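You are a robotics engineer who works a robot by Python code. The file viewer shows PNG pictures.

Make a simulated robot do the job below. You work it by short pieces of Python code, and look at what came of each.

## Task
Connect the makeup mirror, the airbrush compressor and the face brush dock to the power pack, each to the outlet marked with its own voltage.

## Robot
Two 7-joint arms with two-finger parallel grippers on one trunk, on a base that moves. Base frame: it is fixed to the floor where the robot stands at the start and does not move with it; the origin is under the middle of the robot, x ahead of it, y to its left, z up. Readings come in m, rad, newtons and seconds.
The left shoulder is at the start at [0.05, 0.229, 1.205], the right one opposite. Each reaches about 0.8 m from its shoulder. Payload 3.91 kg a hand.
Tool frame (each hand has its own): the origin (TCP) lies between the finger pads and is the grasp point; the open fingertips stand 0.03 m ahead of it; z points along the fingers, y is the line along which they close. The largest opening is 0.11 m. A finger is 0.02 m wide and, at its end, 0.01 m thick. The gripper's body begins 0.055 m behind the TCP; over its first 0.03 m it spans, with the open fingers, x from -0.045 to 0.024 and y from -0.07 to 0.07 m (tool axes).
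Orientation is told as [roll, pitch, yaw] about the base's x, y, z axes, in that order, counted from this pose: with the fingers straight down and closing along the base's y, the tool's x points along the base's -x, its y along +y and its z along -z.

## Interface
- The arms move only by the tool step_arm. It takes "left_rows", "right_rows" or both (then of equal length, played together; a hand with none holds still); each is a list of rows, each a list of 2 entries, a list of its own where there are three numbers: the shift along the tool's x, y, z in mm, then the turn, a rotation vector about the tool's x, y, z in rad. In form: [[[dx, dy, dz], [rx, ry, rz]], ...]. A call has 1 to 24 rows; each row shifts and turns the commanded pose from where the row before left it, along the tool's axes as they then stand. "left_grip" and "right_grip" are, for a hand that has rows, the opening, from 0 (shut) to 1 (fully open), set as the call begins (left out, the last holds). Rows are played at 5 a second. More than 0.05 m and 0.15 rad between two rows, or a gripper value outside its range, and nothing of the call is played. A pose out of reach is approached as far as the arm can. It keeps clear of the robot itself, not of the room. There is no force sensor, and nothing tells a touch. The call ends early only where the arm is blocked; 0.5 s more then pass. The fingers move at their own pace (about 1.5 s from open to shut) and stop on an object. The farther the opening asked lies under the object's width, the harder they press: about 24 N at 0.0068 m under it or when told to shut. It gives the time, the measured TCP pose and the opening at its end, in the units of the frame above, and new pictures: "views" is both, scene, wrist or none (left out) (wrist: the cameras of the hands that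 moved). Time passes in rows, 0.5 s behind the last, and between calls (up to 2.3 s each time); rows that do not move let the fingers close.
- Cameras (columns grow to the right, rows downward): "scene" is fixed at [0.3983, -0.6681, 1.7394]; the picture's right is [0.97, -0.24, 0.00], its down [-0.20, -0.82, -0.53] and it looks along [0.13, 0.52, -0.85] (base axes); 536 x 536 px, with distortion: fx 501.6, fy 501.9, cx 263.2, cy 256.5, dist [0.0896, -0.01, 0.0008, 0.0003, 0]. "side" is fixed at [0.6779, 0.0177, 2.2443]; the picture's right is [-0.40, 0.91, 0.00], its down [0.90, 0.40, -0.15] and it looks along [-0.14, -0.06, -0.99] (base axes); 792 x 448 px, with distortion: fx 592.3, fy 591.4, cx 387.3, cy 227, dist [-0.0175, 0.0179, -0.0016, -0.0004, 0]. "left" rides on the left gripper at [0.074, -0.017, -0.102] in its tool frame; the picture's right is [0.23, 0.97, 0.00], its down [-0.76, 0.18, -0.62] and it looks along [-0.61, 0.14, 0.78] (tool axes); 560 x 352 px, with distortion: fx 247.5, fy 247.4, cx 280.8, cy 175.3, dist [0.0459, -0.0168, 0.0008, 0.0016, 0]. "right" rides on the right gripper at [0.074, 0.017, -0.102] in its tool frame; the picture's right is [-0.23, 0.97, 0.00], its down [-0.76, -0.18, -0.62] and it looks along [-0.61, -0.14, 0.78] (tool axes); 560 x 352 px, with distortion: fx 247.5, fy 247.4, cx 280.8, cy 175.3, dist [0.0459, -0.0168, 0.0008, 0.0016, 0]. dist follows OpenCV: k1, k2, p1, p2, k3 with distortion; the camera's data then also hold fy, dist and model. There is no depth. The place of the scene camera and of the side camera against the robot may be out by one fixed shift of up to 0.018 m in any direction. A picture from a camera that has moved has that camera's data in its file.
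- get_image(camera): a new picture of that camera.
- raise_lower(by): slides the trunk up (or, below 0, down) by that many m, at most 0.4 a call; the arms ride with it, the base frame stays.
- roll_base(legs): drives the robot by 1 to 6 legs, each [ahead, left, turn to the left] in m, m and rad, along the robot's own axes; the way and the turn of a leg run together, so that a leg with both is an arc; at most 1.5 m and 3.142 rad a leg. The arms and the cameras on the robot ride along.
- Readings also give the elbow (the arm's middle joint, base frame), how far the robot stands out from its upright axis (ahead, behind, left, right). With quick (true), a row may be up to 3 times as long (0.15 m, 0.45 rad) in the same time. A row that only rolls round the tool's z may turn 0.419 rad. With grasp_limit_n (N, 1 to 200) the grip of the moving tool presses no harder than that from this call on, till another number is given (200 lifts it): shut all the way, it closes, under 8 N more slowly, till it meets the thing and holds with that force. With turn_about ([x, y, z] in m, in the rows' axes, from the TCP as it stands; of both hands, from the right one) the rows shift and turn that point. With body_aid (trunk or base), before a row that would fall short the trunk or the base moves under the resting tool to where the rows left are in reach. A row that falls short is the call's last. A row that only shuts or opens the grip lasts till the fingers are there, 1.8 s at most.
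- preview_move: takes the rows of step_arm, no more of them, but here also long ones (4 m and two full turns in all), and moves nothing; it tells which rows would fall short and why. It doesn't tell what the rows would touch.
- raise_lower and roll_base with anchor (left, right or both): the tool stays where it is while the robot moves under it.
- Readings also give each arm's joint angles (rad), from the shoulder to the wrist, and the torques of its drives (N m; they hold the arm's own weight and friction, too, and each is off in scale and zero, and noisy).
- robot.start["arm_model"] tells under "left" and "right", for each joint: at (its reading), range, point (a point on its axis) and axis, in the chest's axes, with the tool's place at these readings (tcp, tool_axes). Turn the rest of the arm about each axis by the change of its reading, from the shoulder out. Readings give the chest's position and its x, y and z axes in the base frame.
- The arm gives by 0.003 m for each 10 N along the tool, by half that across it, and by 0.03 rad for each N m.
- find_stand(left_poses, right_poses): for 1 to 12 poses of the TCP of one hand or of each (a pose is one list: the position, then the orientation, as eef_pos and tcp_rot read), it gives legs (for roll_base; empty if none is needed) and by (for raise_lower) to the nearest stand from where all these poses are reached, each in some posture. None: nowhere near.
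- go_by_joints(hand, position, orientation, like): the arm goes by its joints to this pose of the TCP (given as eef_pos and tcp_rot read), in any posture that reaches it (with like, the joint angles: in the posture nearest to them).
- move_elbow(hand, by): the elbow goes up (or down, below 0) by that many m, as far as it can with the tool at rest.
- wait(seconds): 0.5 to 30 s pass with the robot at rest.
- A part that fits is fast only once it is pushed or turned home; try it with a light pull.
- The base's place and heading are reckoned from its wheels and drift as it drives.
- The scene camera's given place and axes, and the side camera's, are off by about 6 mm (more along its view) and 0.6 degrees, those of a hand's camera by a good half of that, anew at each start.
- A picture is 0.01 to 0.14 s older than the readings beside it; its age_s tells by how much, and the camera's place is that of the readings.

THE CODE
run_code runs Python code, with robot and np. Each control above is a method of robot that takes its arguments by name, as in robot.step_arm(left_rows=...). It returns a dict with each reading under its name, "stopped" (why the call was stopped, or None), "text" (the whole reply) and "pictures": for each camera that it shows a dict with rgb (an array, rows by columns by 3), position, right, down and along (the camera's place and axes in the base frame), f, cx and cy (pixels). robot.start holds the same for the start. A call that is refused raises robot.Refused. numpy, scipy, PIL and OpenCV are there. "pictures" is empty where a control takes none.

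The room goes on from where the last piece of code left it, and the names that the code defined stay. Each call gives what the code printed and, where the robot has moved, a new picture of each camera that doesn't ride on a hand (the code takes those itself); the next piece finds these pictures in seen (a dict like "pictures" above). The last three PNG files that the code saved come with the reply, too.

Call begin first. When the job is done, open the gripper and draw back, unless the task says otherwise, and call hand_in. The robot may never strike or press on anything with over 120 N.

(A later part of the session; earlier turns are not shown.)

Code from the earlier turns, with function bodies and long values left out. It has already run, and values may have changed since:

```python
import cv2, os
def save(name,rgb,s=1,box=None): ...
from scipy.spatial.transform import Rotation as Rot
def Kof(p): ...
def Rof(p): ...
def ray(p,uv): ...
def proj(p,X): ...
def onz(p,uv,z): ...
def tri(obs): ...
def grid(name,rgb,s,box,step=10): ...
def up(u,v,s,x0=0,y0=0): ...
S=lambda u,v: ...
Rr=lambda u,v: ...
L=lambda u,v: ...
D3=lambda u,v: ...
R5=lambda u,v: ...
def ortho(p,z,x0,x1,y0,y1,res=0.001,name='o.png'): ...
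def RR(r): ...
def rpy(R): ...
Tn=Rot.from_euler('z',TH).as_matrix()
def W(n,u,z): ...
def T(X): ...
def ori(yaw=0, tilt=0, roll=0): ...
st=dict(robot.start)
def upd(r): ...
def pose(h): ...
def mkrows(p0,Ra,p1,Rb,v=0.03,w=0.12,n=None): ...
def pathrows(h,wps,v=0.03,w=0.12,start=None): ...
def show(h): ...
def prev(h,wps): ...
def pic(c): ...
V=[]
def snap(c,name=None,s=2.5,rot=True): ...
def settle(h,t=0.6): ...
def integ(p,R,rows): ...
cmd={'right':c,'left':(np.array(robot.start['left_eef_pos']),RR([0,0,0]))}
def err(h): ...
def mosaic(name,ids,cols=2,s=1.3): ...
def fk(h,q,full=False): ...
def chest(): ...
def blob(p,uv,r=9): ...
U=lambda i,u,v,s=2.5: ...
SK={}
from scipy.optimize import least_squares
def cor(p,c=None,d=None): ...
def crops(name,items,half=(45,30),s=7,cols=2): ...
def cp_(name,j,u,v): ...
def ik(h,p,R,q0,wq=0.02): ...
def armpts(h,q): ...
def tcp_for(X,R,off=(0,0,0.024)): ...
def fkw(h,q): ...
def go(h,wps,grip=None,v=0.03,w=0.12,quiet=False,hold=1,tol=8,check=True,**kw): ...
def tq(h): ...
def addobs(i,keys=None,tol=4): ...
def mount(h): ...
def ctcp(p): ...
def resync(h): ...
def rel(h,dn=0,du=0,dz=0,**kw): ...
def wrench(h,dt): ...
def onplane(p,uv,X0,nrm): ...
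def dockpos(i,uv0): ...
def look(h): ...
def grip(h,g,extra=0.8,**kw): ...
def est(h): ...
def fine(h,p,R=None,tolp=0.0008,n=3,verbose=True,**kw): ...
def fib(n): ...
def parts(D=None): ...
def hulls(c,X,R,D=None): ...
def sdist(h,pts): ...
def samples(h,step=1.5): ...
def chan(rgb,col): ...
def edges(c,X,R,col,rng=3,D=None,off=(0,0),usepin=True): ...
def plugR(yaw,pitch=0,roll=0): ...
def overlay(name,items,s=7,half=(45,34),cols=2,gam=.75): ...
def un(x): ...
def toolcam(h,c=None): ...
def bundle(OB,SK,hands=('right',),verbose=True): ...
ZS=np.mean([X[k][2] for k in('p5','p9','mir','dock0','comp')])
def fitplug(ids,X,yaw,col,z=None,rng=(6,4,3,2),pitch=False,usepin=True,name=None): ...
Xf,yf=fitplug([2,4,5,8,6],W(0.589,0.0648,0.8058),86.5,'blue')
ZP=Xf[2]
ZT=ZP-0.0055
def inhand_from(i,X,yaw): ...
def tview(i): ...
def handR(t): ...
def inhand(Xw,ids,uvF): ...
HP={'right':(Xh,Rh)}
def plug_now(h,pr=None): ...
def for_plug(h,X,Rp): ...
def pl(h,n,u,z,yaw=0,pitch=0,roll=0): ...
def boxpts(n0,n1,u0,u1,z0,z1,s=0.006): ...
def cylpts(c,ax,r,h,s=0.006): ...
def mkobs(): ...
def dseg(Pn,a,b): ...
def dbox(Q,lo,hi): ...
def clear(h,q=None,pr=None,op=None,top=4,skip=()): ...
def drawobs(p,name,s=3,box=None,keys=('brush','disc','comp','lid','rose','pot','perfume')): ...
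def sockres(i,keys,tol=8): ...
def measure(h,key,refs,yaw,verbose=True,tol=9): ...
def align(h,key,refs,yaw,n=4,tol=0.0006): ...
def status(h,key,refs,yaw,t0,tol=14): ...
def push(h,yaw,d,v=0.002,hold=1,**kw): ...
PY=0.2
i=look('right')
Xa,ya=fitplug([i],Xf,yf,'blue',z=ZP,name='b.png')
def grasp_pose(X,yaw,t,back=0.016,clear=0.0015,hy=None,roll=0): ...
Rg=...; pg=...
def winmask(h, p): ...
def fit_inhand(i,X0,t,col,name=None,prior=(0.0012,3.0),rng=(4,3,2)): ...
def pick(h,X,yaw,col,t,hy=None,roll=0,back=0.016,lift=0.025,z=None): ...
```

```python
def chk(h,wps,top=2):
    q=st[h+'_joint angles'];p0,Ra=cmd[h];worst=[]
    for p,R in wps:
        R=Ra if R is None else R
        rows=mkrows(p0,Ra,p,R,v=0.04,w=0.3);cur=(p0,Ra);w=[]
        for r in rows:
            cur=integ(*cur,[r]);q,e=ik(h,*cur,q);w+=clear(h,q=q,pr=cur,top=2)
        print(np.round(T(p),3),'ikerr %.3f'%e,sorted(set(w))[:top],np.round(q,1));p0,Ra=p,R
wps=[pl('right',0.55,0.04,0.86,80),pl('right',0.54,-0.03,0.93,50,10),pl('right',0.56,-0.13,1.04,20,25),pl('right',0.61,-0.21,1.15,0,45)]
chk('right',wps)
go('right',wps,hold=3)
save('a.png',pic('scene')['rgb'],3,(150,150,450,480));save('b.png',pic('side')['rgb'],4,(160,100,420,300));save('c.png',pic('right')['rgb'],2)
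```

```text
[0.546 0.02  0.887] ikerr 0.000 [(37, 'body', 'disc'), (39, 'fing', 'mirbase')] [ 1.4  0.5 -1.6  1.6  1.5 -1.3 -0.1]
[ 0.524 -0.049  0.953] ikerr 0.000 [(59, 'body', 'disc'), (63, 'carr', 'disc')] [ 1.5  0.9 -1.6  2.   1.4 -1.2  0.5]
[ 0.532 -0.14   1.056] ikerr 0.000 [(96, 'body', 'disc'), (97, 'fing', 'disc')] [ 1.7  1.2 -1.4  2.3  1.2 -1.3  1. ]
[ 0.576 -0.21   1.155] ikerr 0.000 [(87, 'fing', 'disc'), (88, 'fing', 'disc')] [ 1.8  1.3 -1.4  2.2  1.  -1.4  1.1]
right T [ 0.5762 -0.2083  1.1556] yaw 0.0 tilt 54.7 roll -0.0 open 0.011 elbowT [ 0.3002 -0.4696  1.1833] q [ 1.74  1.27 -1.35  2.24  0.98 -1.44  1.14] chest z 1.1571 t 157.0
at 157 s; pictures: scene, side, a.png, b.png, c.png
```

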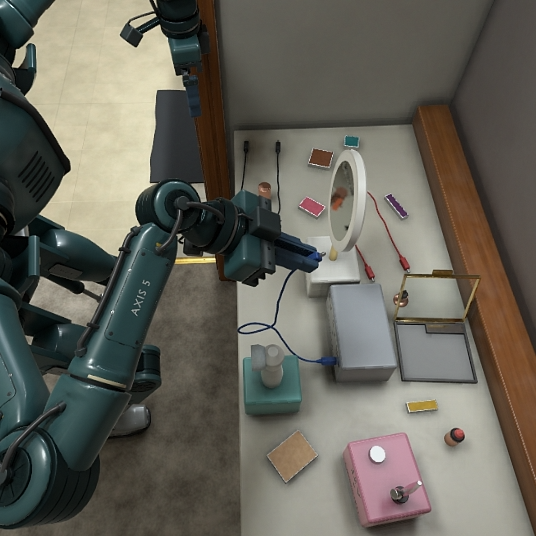

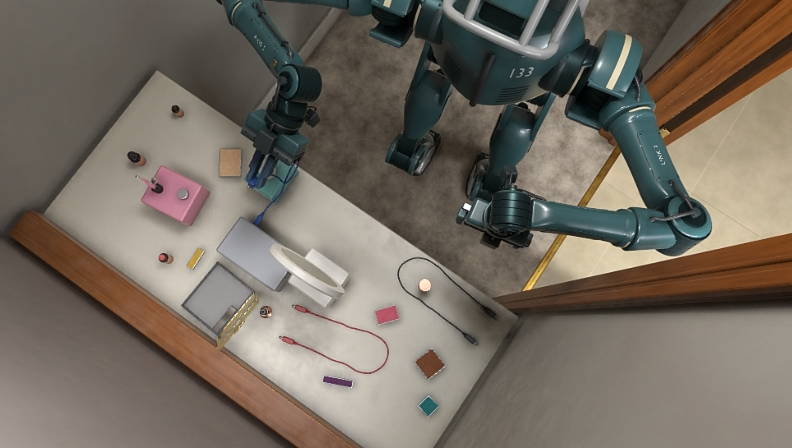

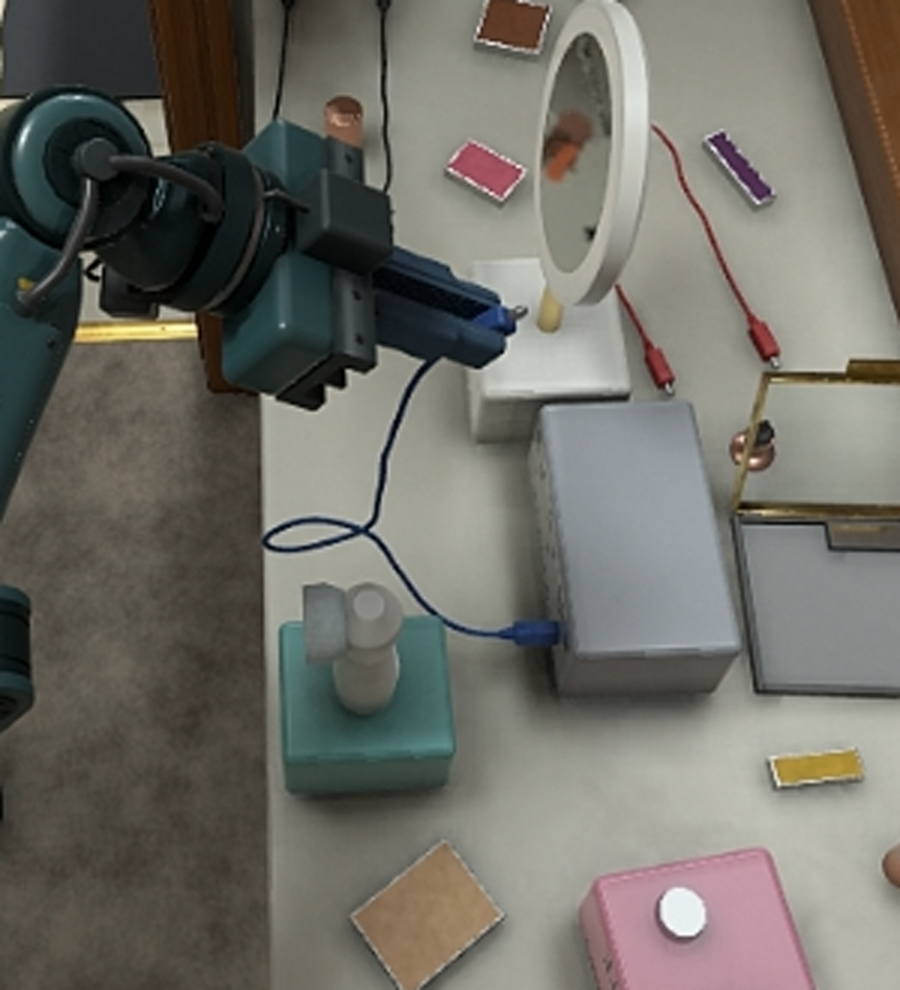

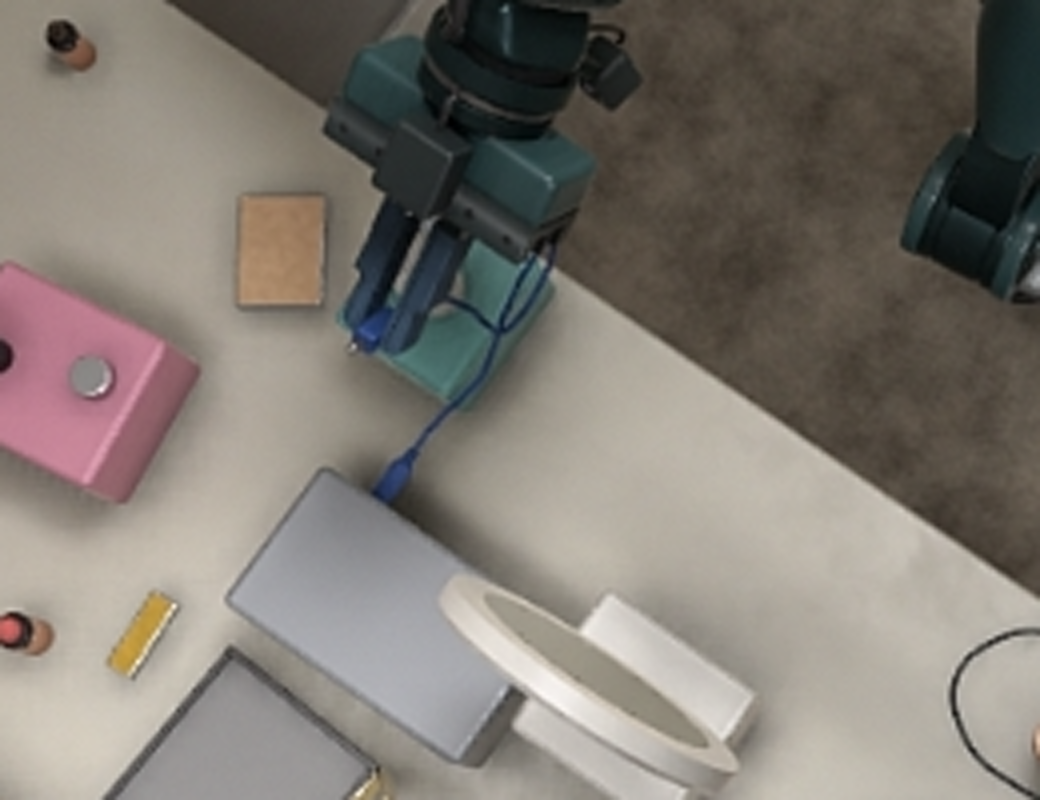

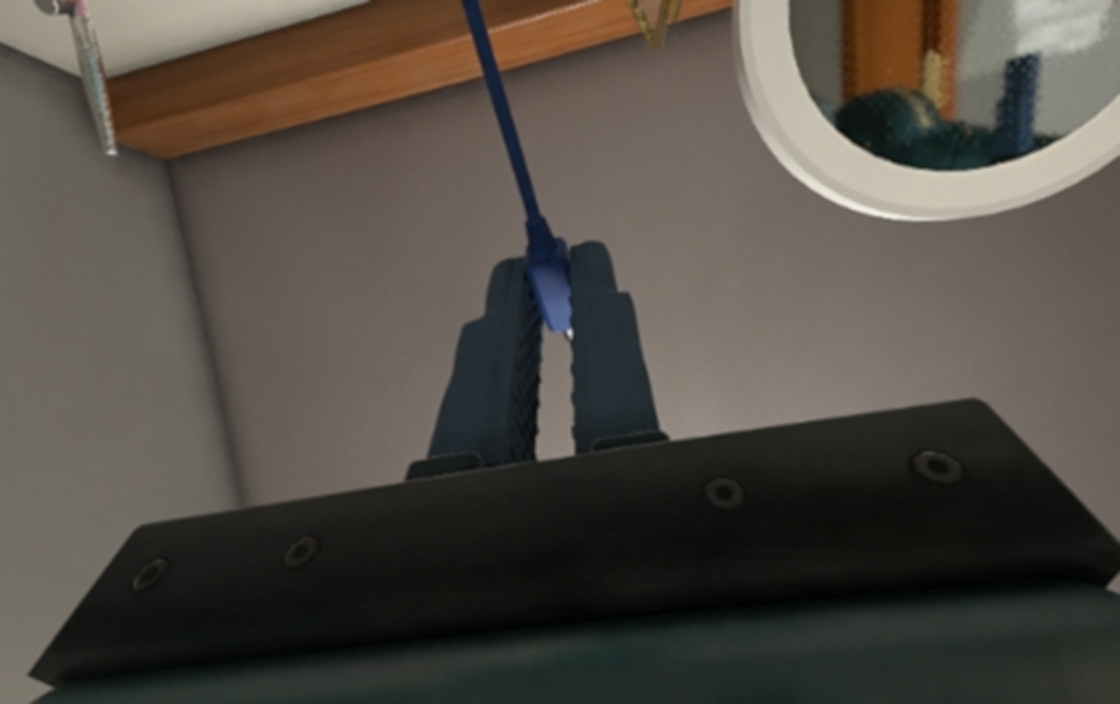

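```python
wps=[pl('right',0.66,-0.235,1.16,0,45),pl('right',0.76,-0.25,1.15,0,45)]
chk('right',wps)
go('right',wps,hold=3,v=0.02)
save('a.png',pic('scene')['rgb'],3,(150,150,450,480));save('b.png',pic('side')['rgb'],4,(160,100,420,300))
```

```text
[ 0.626 -0.235  1.165] ikerr 0.000 [(95, 'fing', 'disc'), (99, 'fing', 'disc')] [ 1.7  1.3 -1.4  2.   1.  -1.3  1. ]
[ 0.726 -0.25   1.155] ikerr 0.000 [(88, 'body', 'disc'), (91, 'carr', 'disc')] [ 1.7  1.1 -1.4  1.6  1.  -1.1  0.8]
right T [ 0.7273 -0.251   1.1521] yaw 0.1 tilt 54.8 roll -0.1 open 0.011 elbowT [ 0.3471 -0.4371  1.1776] q [ 1.68  1.08 -1.38  1.64  0.98 -1.15  0.82] chest z 1.1571 t 159.7
at 160 s; pictures: scene, side, a.png, b.png
```

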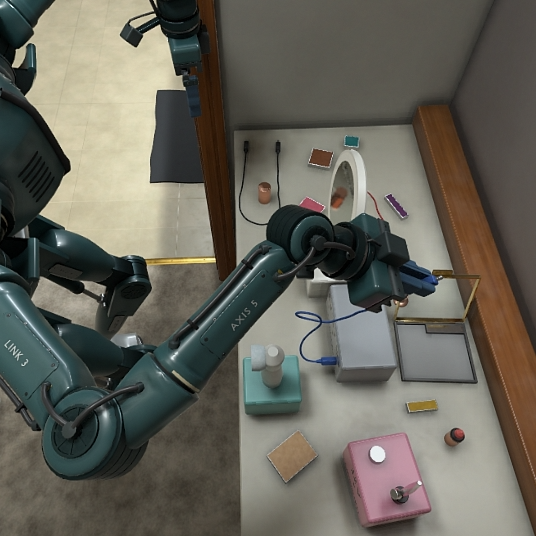

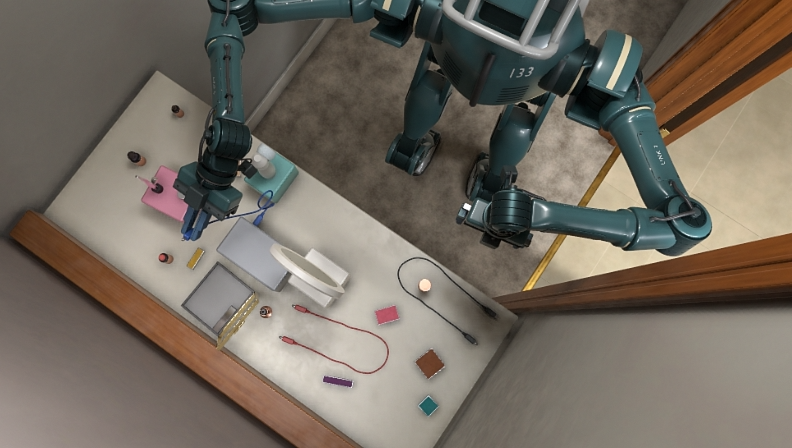

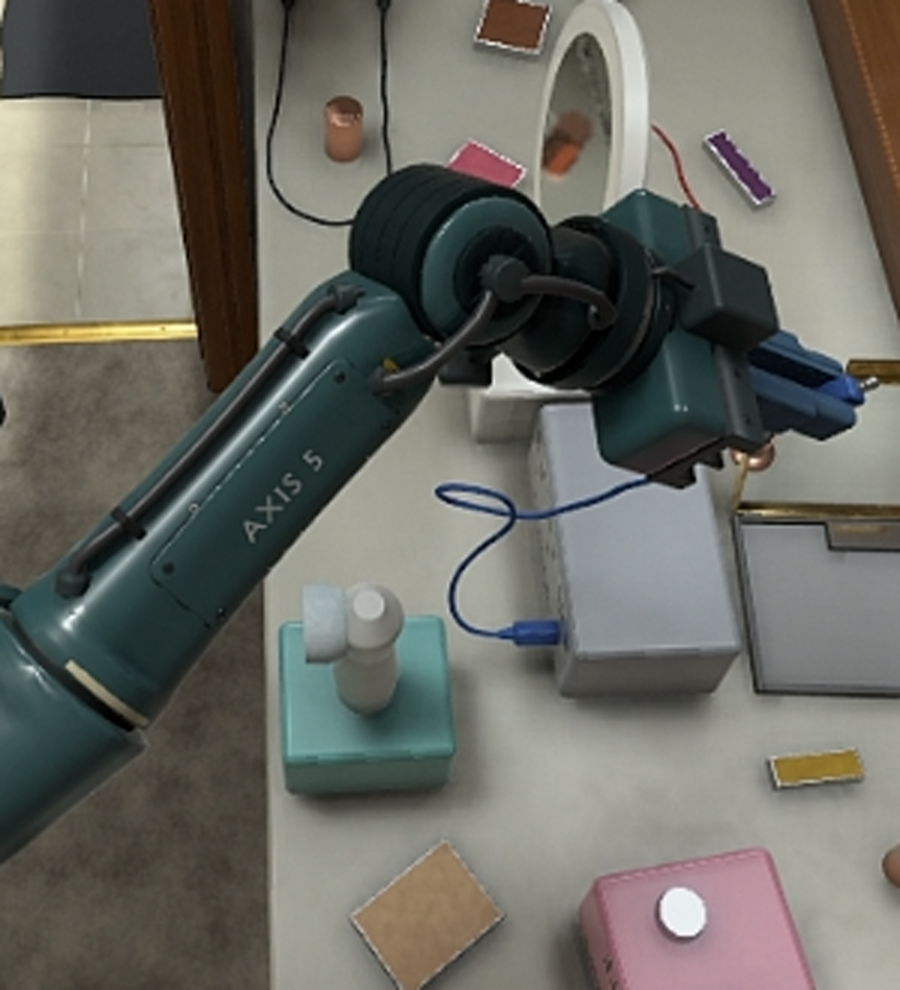

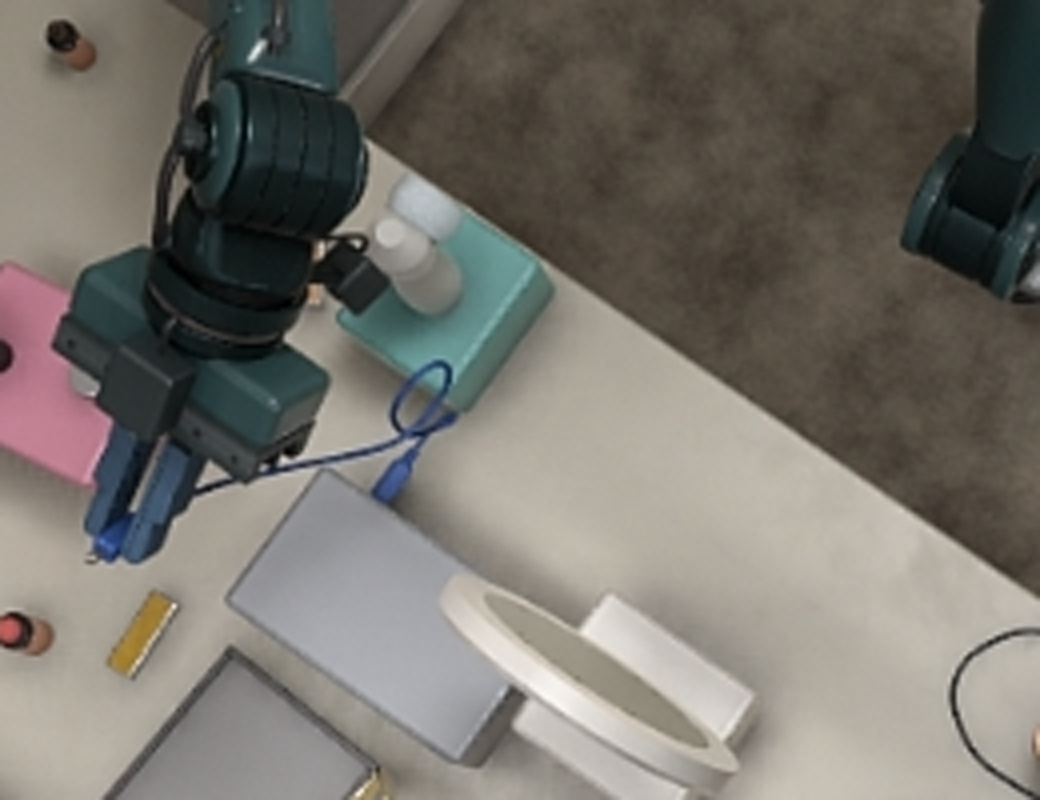

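```python
wps=[pl('right',0.75,-0.36,1.11,0,40),pl('right',0.69,-0.44,1.07,0,30),pl('right',0.63,-0.47,1.02,0,20)]
chk('right',wps)
go('right',wps,hold=3,v=0.02);print(clear('right'))
save('a.png',pic('scene')['rgb'],3,(180,250,480,536));save('b.png',pic('side')['rgb'],4,(110,80,370,280));save('c.png',pic('right')['rgb'],2)
```

```text
[ 0.717 -0.36   1.118] ikerr 0.000 [(115, 'body', 'disc'), (118, 'cam', 'brush')] [ 1.6  1.3 -1.4  1.5  1.2 -1.   0.5]
[ 0.659 -0.44   1.083] ikerr 0.000 [(69, 'fing', 'comp'), (79, 'fing', 'comp')] [ 1.6  1.5 -1.4  1.5  1.4 -1.1  0.3]
[ 0.601 -0.47   1.039] ikerr 0.000 [(67, 'fing', 'comp'), (81, 'fing', 'comp')] [ 1.6  1.6 -1.4  1.6  1.5 -1.2  0.2]
right T [ 0.5992 -0.4692  1.0373] yaw -0.0 tilt 30.0 roll 0.1 open 0.011 elbowT [ 0.2087 -0.5093  1.1559] q [ 1.5   1.6  -1.35  1.61  1.47 -1.21  0.22] chest z 1.1516 t 163.8
[(83, 'fing', 'comp'), (135, 'body', 'brush'), (136, 'upper', 'rwall'), (137, 'carr', 'brush')]
at 164 s; pictures: scene, side, a.png, b.png, c.png
```

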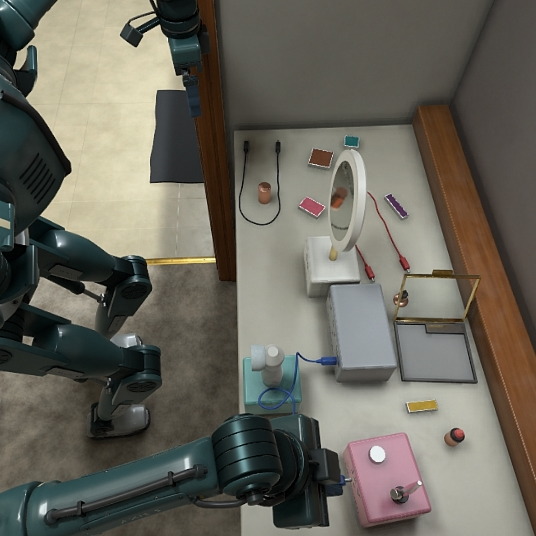

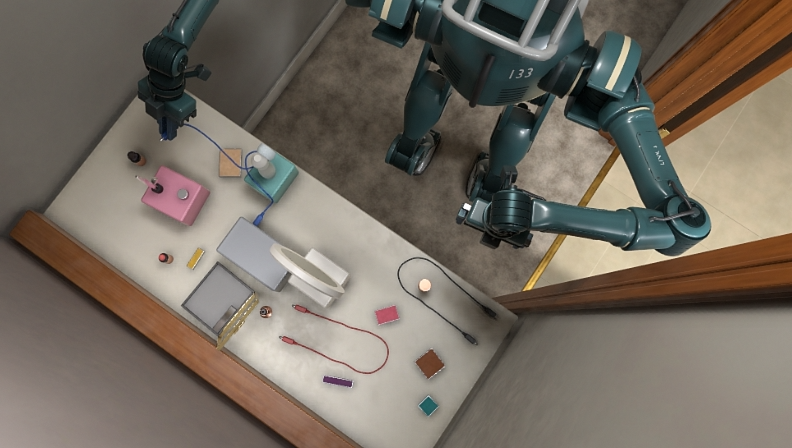

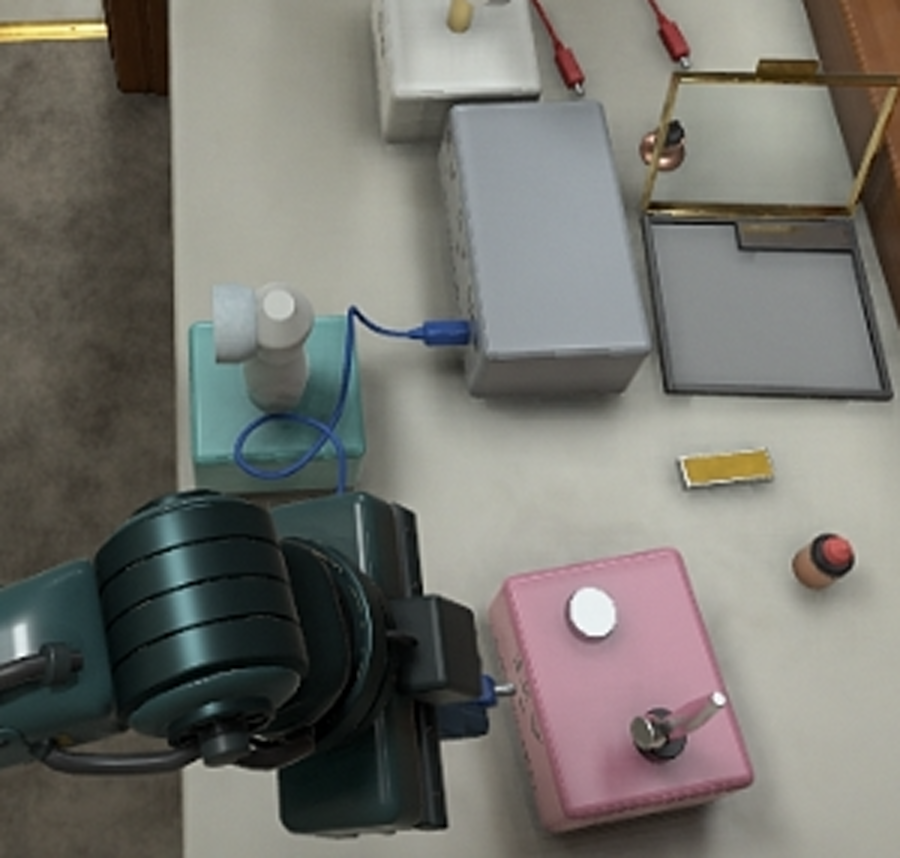

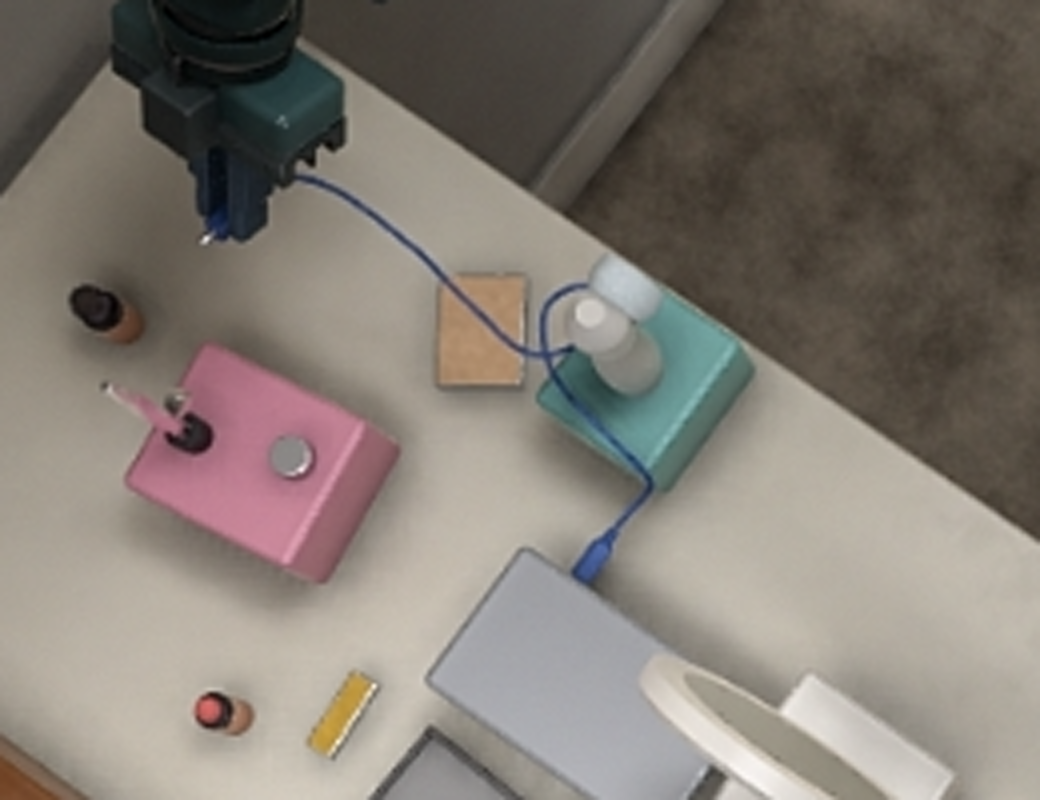

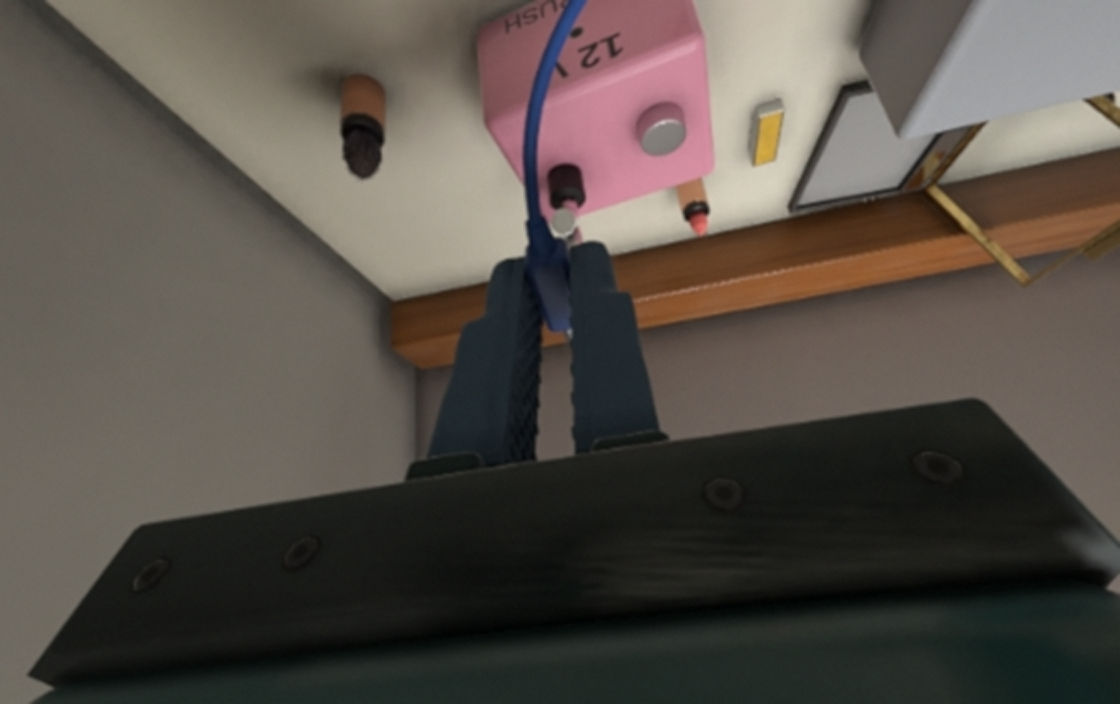

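```python
CY=6.8
wps=[pl('right',0.62,-0.48,0.93,CY,5),pl('right',0.63,-0.485,0.86,CY,0)]
chk('right',wps+[pl('right',0.666,-0.45,0.843,CY,0)],top=3)
go('right',wps[:1],hold=3,v=0.02);i1=look('right');sockres(i1,['comp']);save('a.png',V[i1]['rgb'],2.5)
go('right',wps[1:],hold=3,v=0.02);i2=look('right');sockres(i2,['comp']);save('b.png',V[i2]['rgb'],2.5);print(i1,i2)
```

```text
[ 0.597 -0.482  0.955] ikerr 0.000 [(59, 'fing', 'comp'), (80, 'fing', 'comp'), (80, 'motor', 'comp')] [ 1.4  1.5 -1.4  1.4  1.6 -1.3 -0. ]
[ 0.61  -0.487  0.887] ikerr 0.000 [(34, 'fing', 'comp'), (39, 'fing', 'comp'), (55, 'motor', 'comp')] [ 1.3  1.3 -1.5  1.2  1.6 -1.2 -0.1]
[ 0.646 -0.452  0.87 ] ikerr 0.000 [(0, 'fing', 'comp'), (16, 'fing', 'comp'), (16, 'motor', 'comp')] [ 1.3  1.2 -1.5  1.1  1.6 -1.2 -0. ]
right T [ 0.5973 -0.4821  0.9579] yaw 6.8 tilt 14.8 roll 0.0 open 0.011 elbowT [ 0.2454 -0.4987  1.1482] q [ 1.39  1.47 -1.4   1.38  1.56 -1.3  -0.02] chest z 1.1516 t 165.5
comp px [311.8973 118.1282] res [-0.5  1. ] d on z [ 1.1 -0.5  0. ] d on face [ 0.  -0.7  1.3] dia 5.4
right T [ 0.6092 -0.4862  0.8875] yaw 6.9 tilt 10.1 roll -0.1 open 0.011 elbowT [ 0.2825 -0.4846  1.1289] q [ 1.27  1.35 -1.44  1.2   1.58 -1.22 -0.08] chest z 1.1516 t 167.0
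comp px [330.3586 171.9816] res [0. 1.] d on z [1.2 0.1 0. ] d on face [-0.  -0.2  1.1] dia 7.2
81 82
at 167 s; pictures: scene, side, a.png, b.png
```

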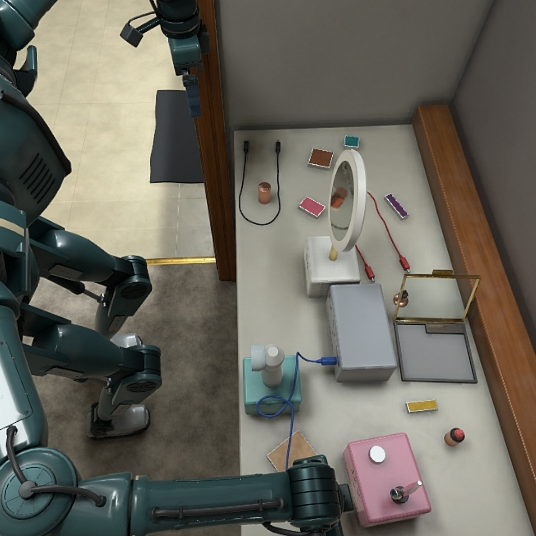

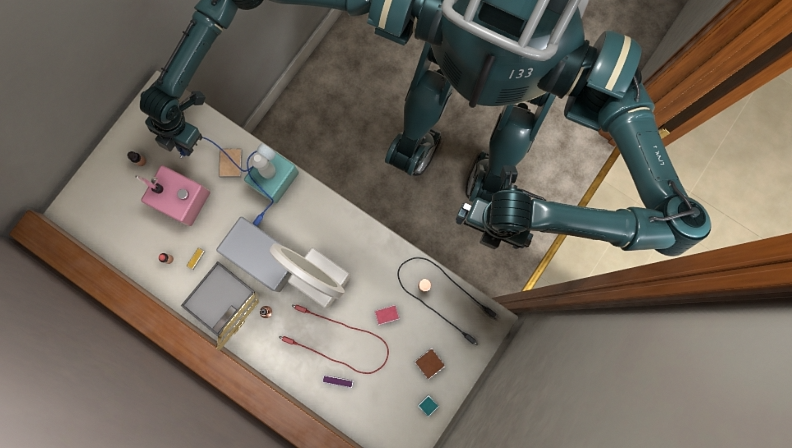

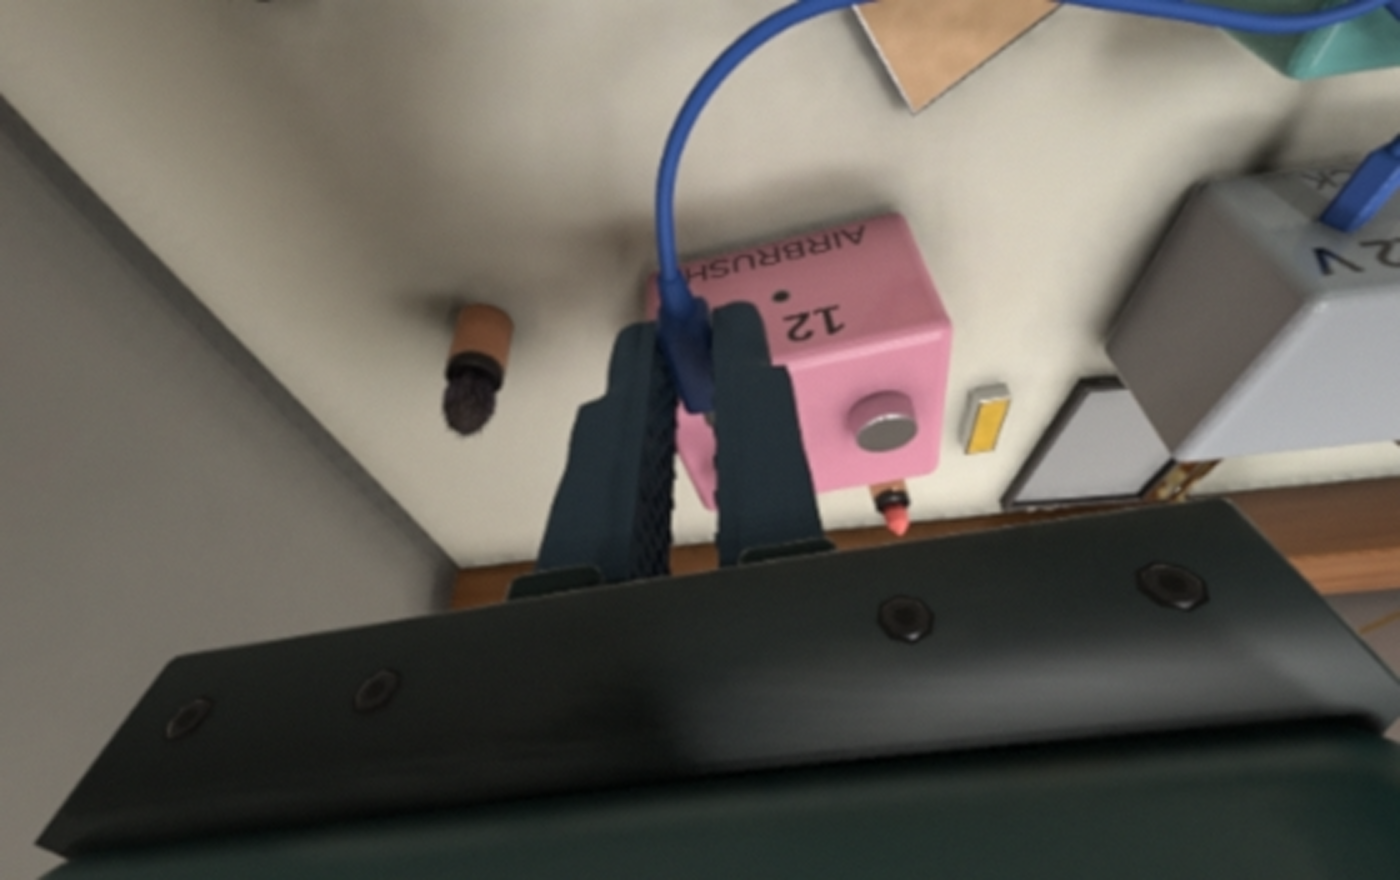

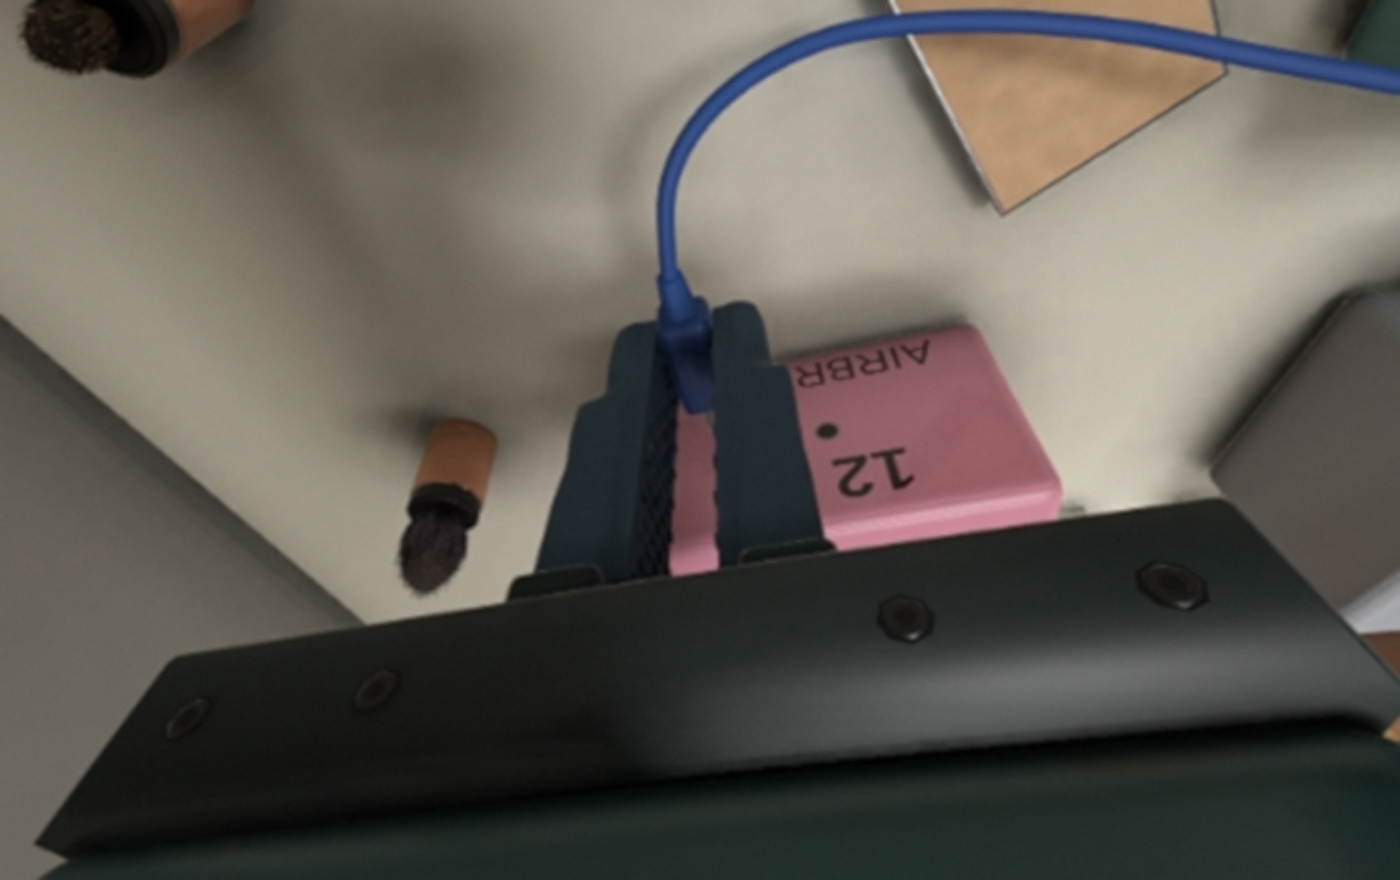

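```python
c=cor(V[81])
a_=[T(onz(c,up(u,v,2.5),0.873)) for u,v in[(951,330),(936,468)]];print('left top edge',a_,np.degrees(np.arctan2(*(a_[1]-a_[0])[1::-1])))
a_=[T(onz(c,up(u,v,2.5),0.804)) for u,v in[(680,259),(885,214)]];print('bottom edge',a_,np.degrees(np.arctan2(-(a_[1]-a_[0])[0],(a_[1]-a_[0])[1])))
c=cor(V[14]);a_=[T(onz(c,up(u,v,2.5),0.804)) for u,v in[(635,373),(820,310)]];print('bottom edge',a_,np.degrees(np.arctan2(-(a_[1]-a_[0])[0],(a_[1]-a_[0])[1])))
c=cor(V[15]);a_=[T(onz(c,up(u,v,2.5),0.804)) for u,v in[(745,345),(975,241)]];print('bottom edge',a_,np.degrees(np.arctan2(-(a_[1]-a_[0])[0],(a_[1]-a_[0])[1])))
def handmask(h,rgb):
    m=np.ones(rgb.shape[:2],np.uint8)
    poly=np.array([(0,352),(10,335),(66,259),(198,238),(200,226),(212,222),(226,158),(240,155),(244,126),(259,122),(258,100),(280,100),(285,117),(307,116),(313,142),(320,143),(333,211),(338,215),(492,195),(560,268),(560,352)])
    if h=='left': poly=poly*[-1,1]+[LMX,0]
    cv2.fillPoly(m,[poly.astype(np.int32)],0)
    f=rgb.astype(float);bl=(f[...,2]>f[...,0]+25)&(f[...,2]>f[...,1]+15);rd=(f[...,0]>2.0*f[...,1]+10)
    m[cv2.dilate((bl|rd).astype(np.uint8),np.ones((5,5)))>0]=0
    return m
def rect(i,X,yaw,hu,zr=(-0.036,0.028),res=0.0004):
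    c=cor(V[i]);F=plugR(yaw);us=np.arange(hu[1],hu[0],-res);zs=np.arange(zr[1],zr[0],-res);ZZ,UU=np.meshgrid(zs,us,indexing='ij')
    uv=proj(c,X+UU.reshape(-1,1)*F[:,1]+ZZ.reshape(-1,1)*F[:,2]).reshape(*UU.shape,2).astype(np.float32)
    g=cv2.remap(V[i]['rgb'].mean(2).astype(np.float32),uv[...,0],uv[...,1],cv2.INTER_CUBIC);m=cv2.remap(handmask(V[i]['cam'],V[i]['rgb']),uv[...,0],uv[...,1],cv2.INTER_NEAREST).astype(np.float32)
    bg=cv2.GaussianBlur(g*m,(0,0),10)/(cv2.GaussianBlur(m,(0,0),10)+1e-6)
    return cv2.GaussianBlur((g/(bg+1e-3)-1)*m,(0,0),1),m
REF={}
def setref(key,ids,yaw,hu):
    gs=[];ms=[]
    for i in ids:
        c=cor(V[i]);b=blob(V[i],proj(c,SK[key])[0],r=11);X=onplane(c,b[0],SK[key],plugR(yaw)[:,0]);g,m=rect(i,X,yaw,hu);gs.append(g);ms.append(m)
    M=np.sum(ms,0);REF[key]=(np.sum(gs,0)/np.maximum(M,1),(M>0).astype(np.float32),yaw,hu)
def track(key,i,X=None,rng=16):
    G_,M_,yaw,hu=REF[key];X=SK[key] if X is None else X;g,m=rect(i,X,yaw,hu);sc=np.zeros((2*rng+1,)*2)
    H_,W_=g.shape;gp=np.pad(g,rng);mp=np.pad(m,rng)
    for a in range(2*rng+1):
        for b in range(2*rng+1):
            w=mp[a:a+H_,b:b+W_]*M_;x=gp[a:a+H_,b:b+W_];sc[a,b]=(w*x*G_).sum()/np.sqrt((w*x*x).sum()*(w*G_*G_).sum()+1e-9)
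    a,b=np.unravel_index(sc[1:-1,1:-1].argmax(),(2*rng-1,)*2);a+=1;b+=1
    pk=lambda l,c,r:0.5*(l-r)/(l-2*c+r)
    dz=-(a-rng+pk(sc[a-1,b],sc[a,b],sc[a+1,b]))*0.0004;du=-(b-rng+pk(sc[a,b-1],sc[a,b],sc[a,b+1]))*0.0004
    F=plugR(yaw);return X+F[:,1]*du+F[:,2]*dz,sc[a,b],g
SK['comp']=W(0.6668,-0.450,ZS)
go('right',[pl('right',0.647,-0.492,0.846,CY,0)],hold=3,v=0.01);i3=look('right');sockres(i3,['comp'])
setref('comp',[82,i3],CY,(-0.045,0.045))
for i in(81,82,i3):
    X,s,g=track('comp',i);print(i,T(X-SK['comp'])*1000,s)
save('a.png',np.repeat(np.clip(200+300*np.hstack([REF['comp'][0],g]),0,255).astype(np.uint8)[...,None],3,2),2)
```

```text
left top edge [array([ 0.6665, -0.393 ,  0.873 ]), array([ 0.7587, -0.3801,  0.873 ])] 7.921207662888152
bottom edge [array([ 0.6729, -0.4898,  0.804 ]), array([ 0.6634, -0.4009,  0.804 ])] 6.0578933866139
bottom edge [array([ 0.6763, -0.4958,  0.804 ]), array([ 0.6648, -0.3996,  0.804 ])] 6.838520818015034
bottom edge [array([ 0.6777, -0.4975,  0.804 ]), array([ 0.6622, -0.3972,  0.804 ])] 8.78517509091355
right T [ 0.6231 -0.4942  0.8728] yaw 6.9 tilt 10.1 roll -0.1 open 0.011 elbowT [ 0.2954 -0.4722  1.1209] q [ 1.25  1.28 -1.44  1.08  1.6  -1.19 -0.14] chest z 1.1516 t 168.3
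comp px [346.0624 173.0406] res [-0.7  1.6] d on z [ 1.6 -0.3  0. ] d on face [ 0.  -0.8  1.4] dia 8.2
81 [ 0.0427 -0.3578  0.311 ] 0.9565032124519348
82 [-0.0358  0.3002  0.238 ] 0.9876339435577393
83 [ 0.0932 -0.7812  1.3034] 0.98968905210495
at 168 s; pictures: scene, side, a.png
```

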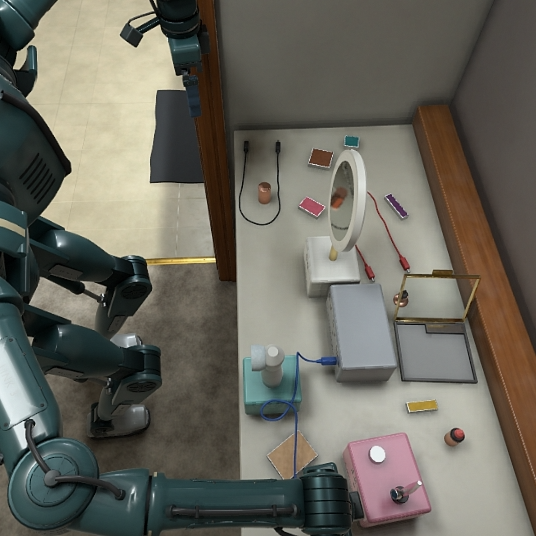

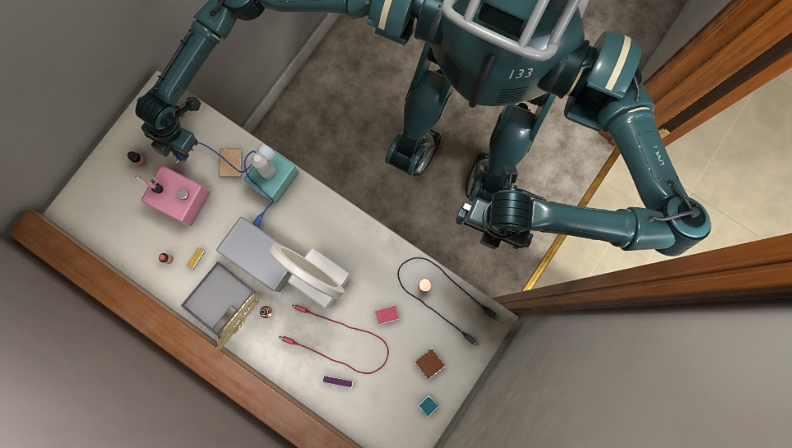

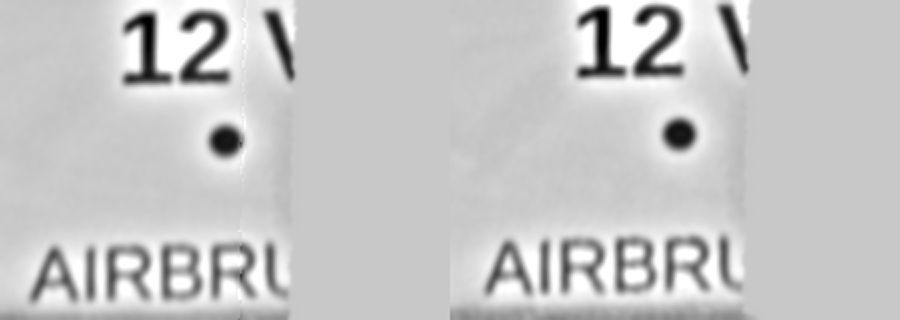

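```python
CY=7.2;SK['comp']=W(0.6673,-0.450,ZS);setref('comp',[82,83],CY,(-0.048,0.048))
def front(h,key,yaw,gap,du=0,dz=0,roll=0):
    F=plugR(yaw);return for_plug(h,SK[key]+F@[-gap,du,dz],plugR(yaw,0,roll))
def measure2(h,key,yaw,verbose=True):
    i=look(h);F=plugR(yaw);S_,sc,g=track(key,i)
    X,Q=plug_now(h,ctcp(V[i]));tip=X+Q[:,0]*0.008
    e=F.T@(S_-tip)*1000;gap=F[:,0]@(SK[key]-X)*1000;ang=F.T@Q[:,0]
    if verbose:print(i,'ncc %.2f'%sc,'face',np.round(F.T@(S_-SK[key])*1000,1)[1:],'lat err u,z',np.round(e[1:],1),'body gap %.1f'%gap,'axis yaw %.1f pitch %.1f'%(np.degrees(ang[1]),np.degrees(ang[2])))
    return F@np.r_[0,e[1:]]/1000,gap,sc,i
def align2(h,key,yaw,n=4,tol=0.0008,gain=.8):
    for k in range(n):
        e,gap,sc,i=measure2(h,key,yaw)
        if sc<0.6: print('weak match');break
        if np.linalg.norm(e)<tol or k==n-1: break
        go(h,[(cmd[h][0]+gain*e,None)],quiet=True,hold=2)
    return e,gap
def status2(h,key,yaw,t0):
    i=look(h);c=cor(V[i]);F=plugR(yaw);S_,sc,g=track(key,i)
    d=onz(c,proj(c,S_)[0],SK[key][2])-SK[key]
    X,Q=plug_now(h,ctcp(V[i]));e=F.T@(SK[key]+d-X)*1000;Fo=F.T@Tn@wrench(h,tq(h)-t0)
    print(i,'plug n %.1f'%(F[:,0]@(X-SK[key])*1000),'box shift',np.round(F.T@d*1000,1)[:2],'rel',np.round(e,1),'F',np.round(Fo,1),'lag',np.round(err(h)[0],1),'ncc %.2f'%sc,np.round(proj(c,S_)[0],1))
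    return e,Fo,F.T@d
go('right',[front('right','comp',CY,0.015)],v=0.008,hold=2)
align2('right','comp',CY);save('a.png',V[-1]['rgb'],2.5);print(clear('right'))
overlay('b.png',[(tview(len(V)-1),*HP['right'],proj(cor(V[-1]),SK['comp']))],s=10,half=(30,40))
```

```text
right T [ 0.6293 -0.4549  0.8695] yaw 7.1 tilt 9.9 roll 0.0 open 0.011 elbowT [ 0.3042 -0.4654  1.1243] q [ 1.22  1.24 -1.43  1.16  1.55 -1.18 -0.03] chest z 1.1599 t 170.0
84 ncc 0.90 face [-0.1 -0.5] lat err u,z [0.1 0.3] body gap 16.9 axis yaw -0.0 pitch -0.2
[(14, 'fing', 'comp'), (31, 'motor', 'comp'), (37, 'carr', 'comp'), (40, 'body', 'comp')]
at 170 s; pictures: scene, side, a.png, b.png
```

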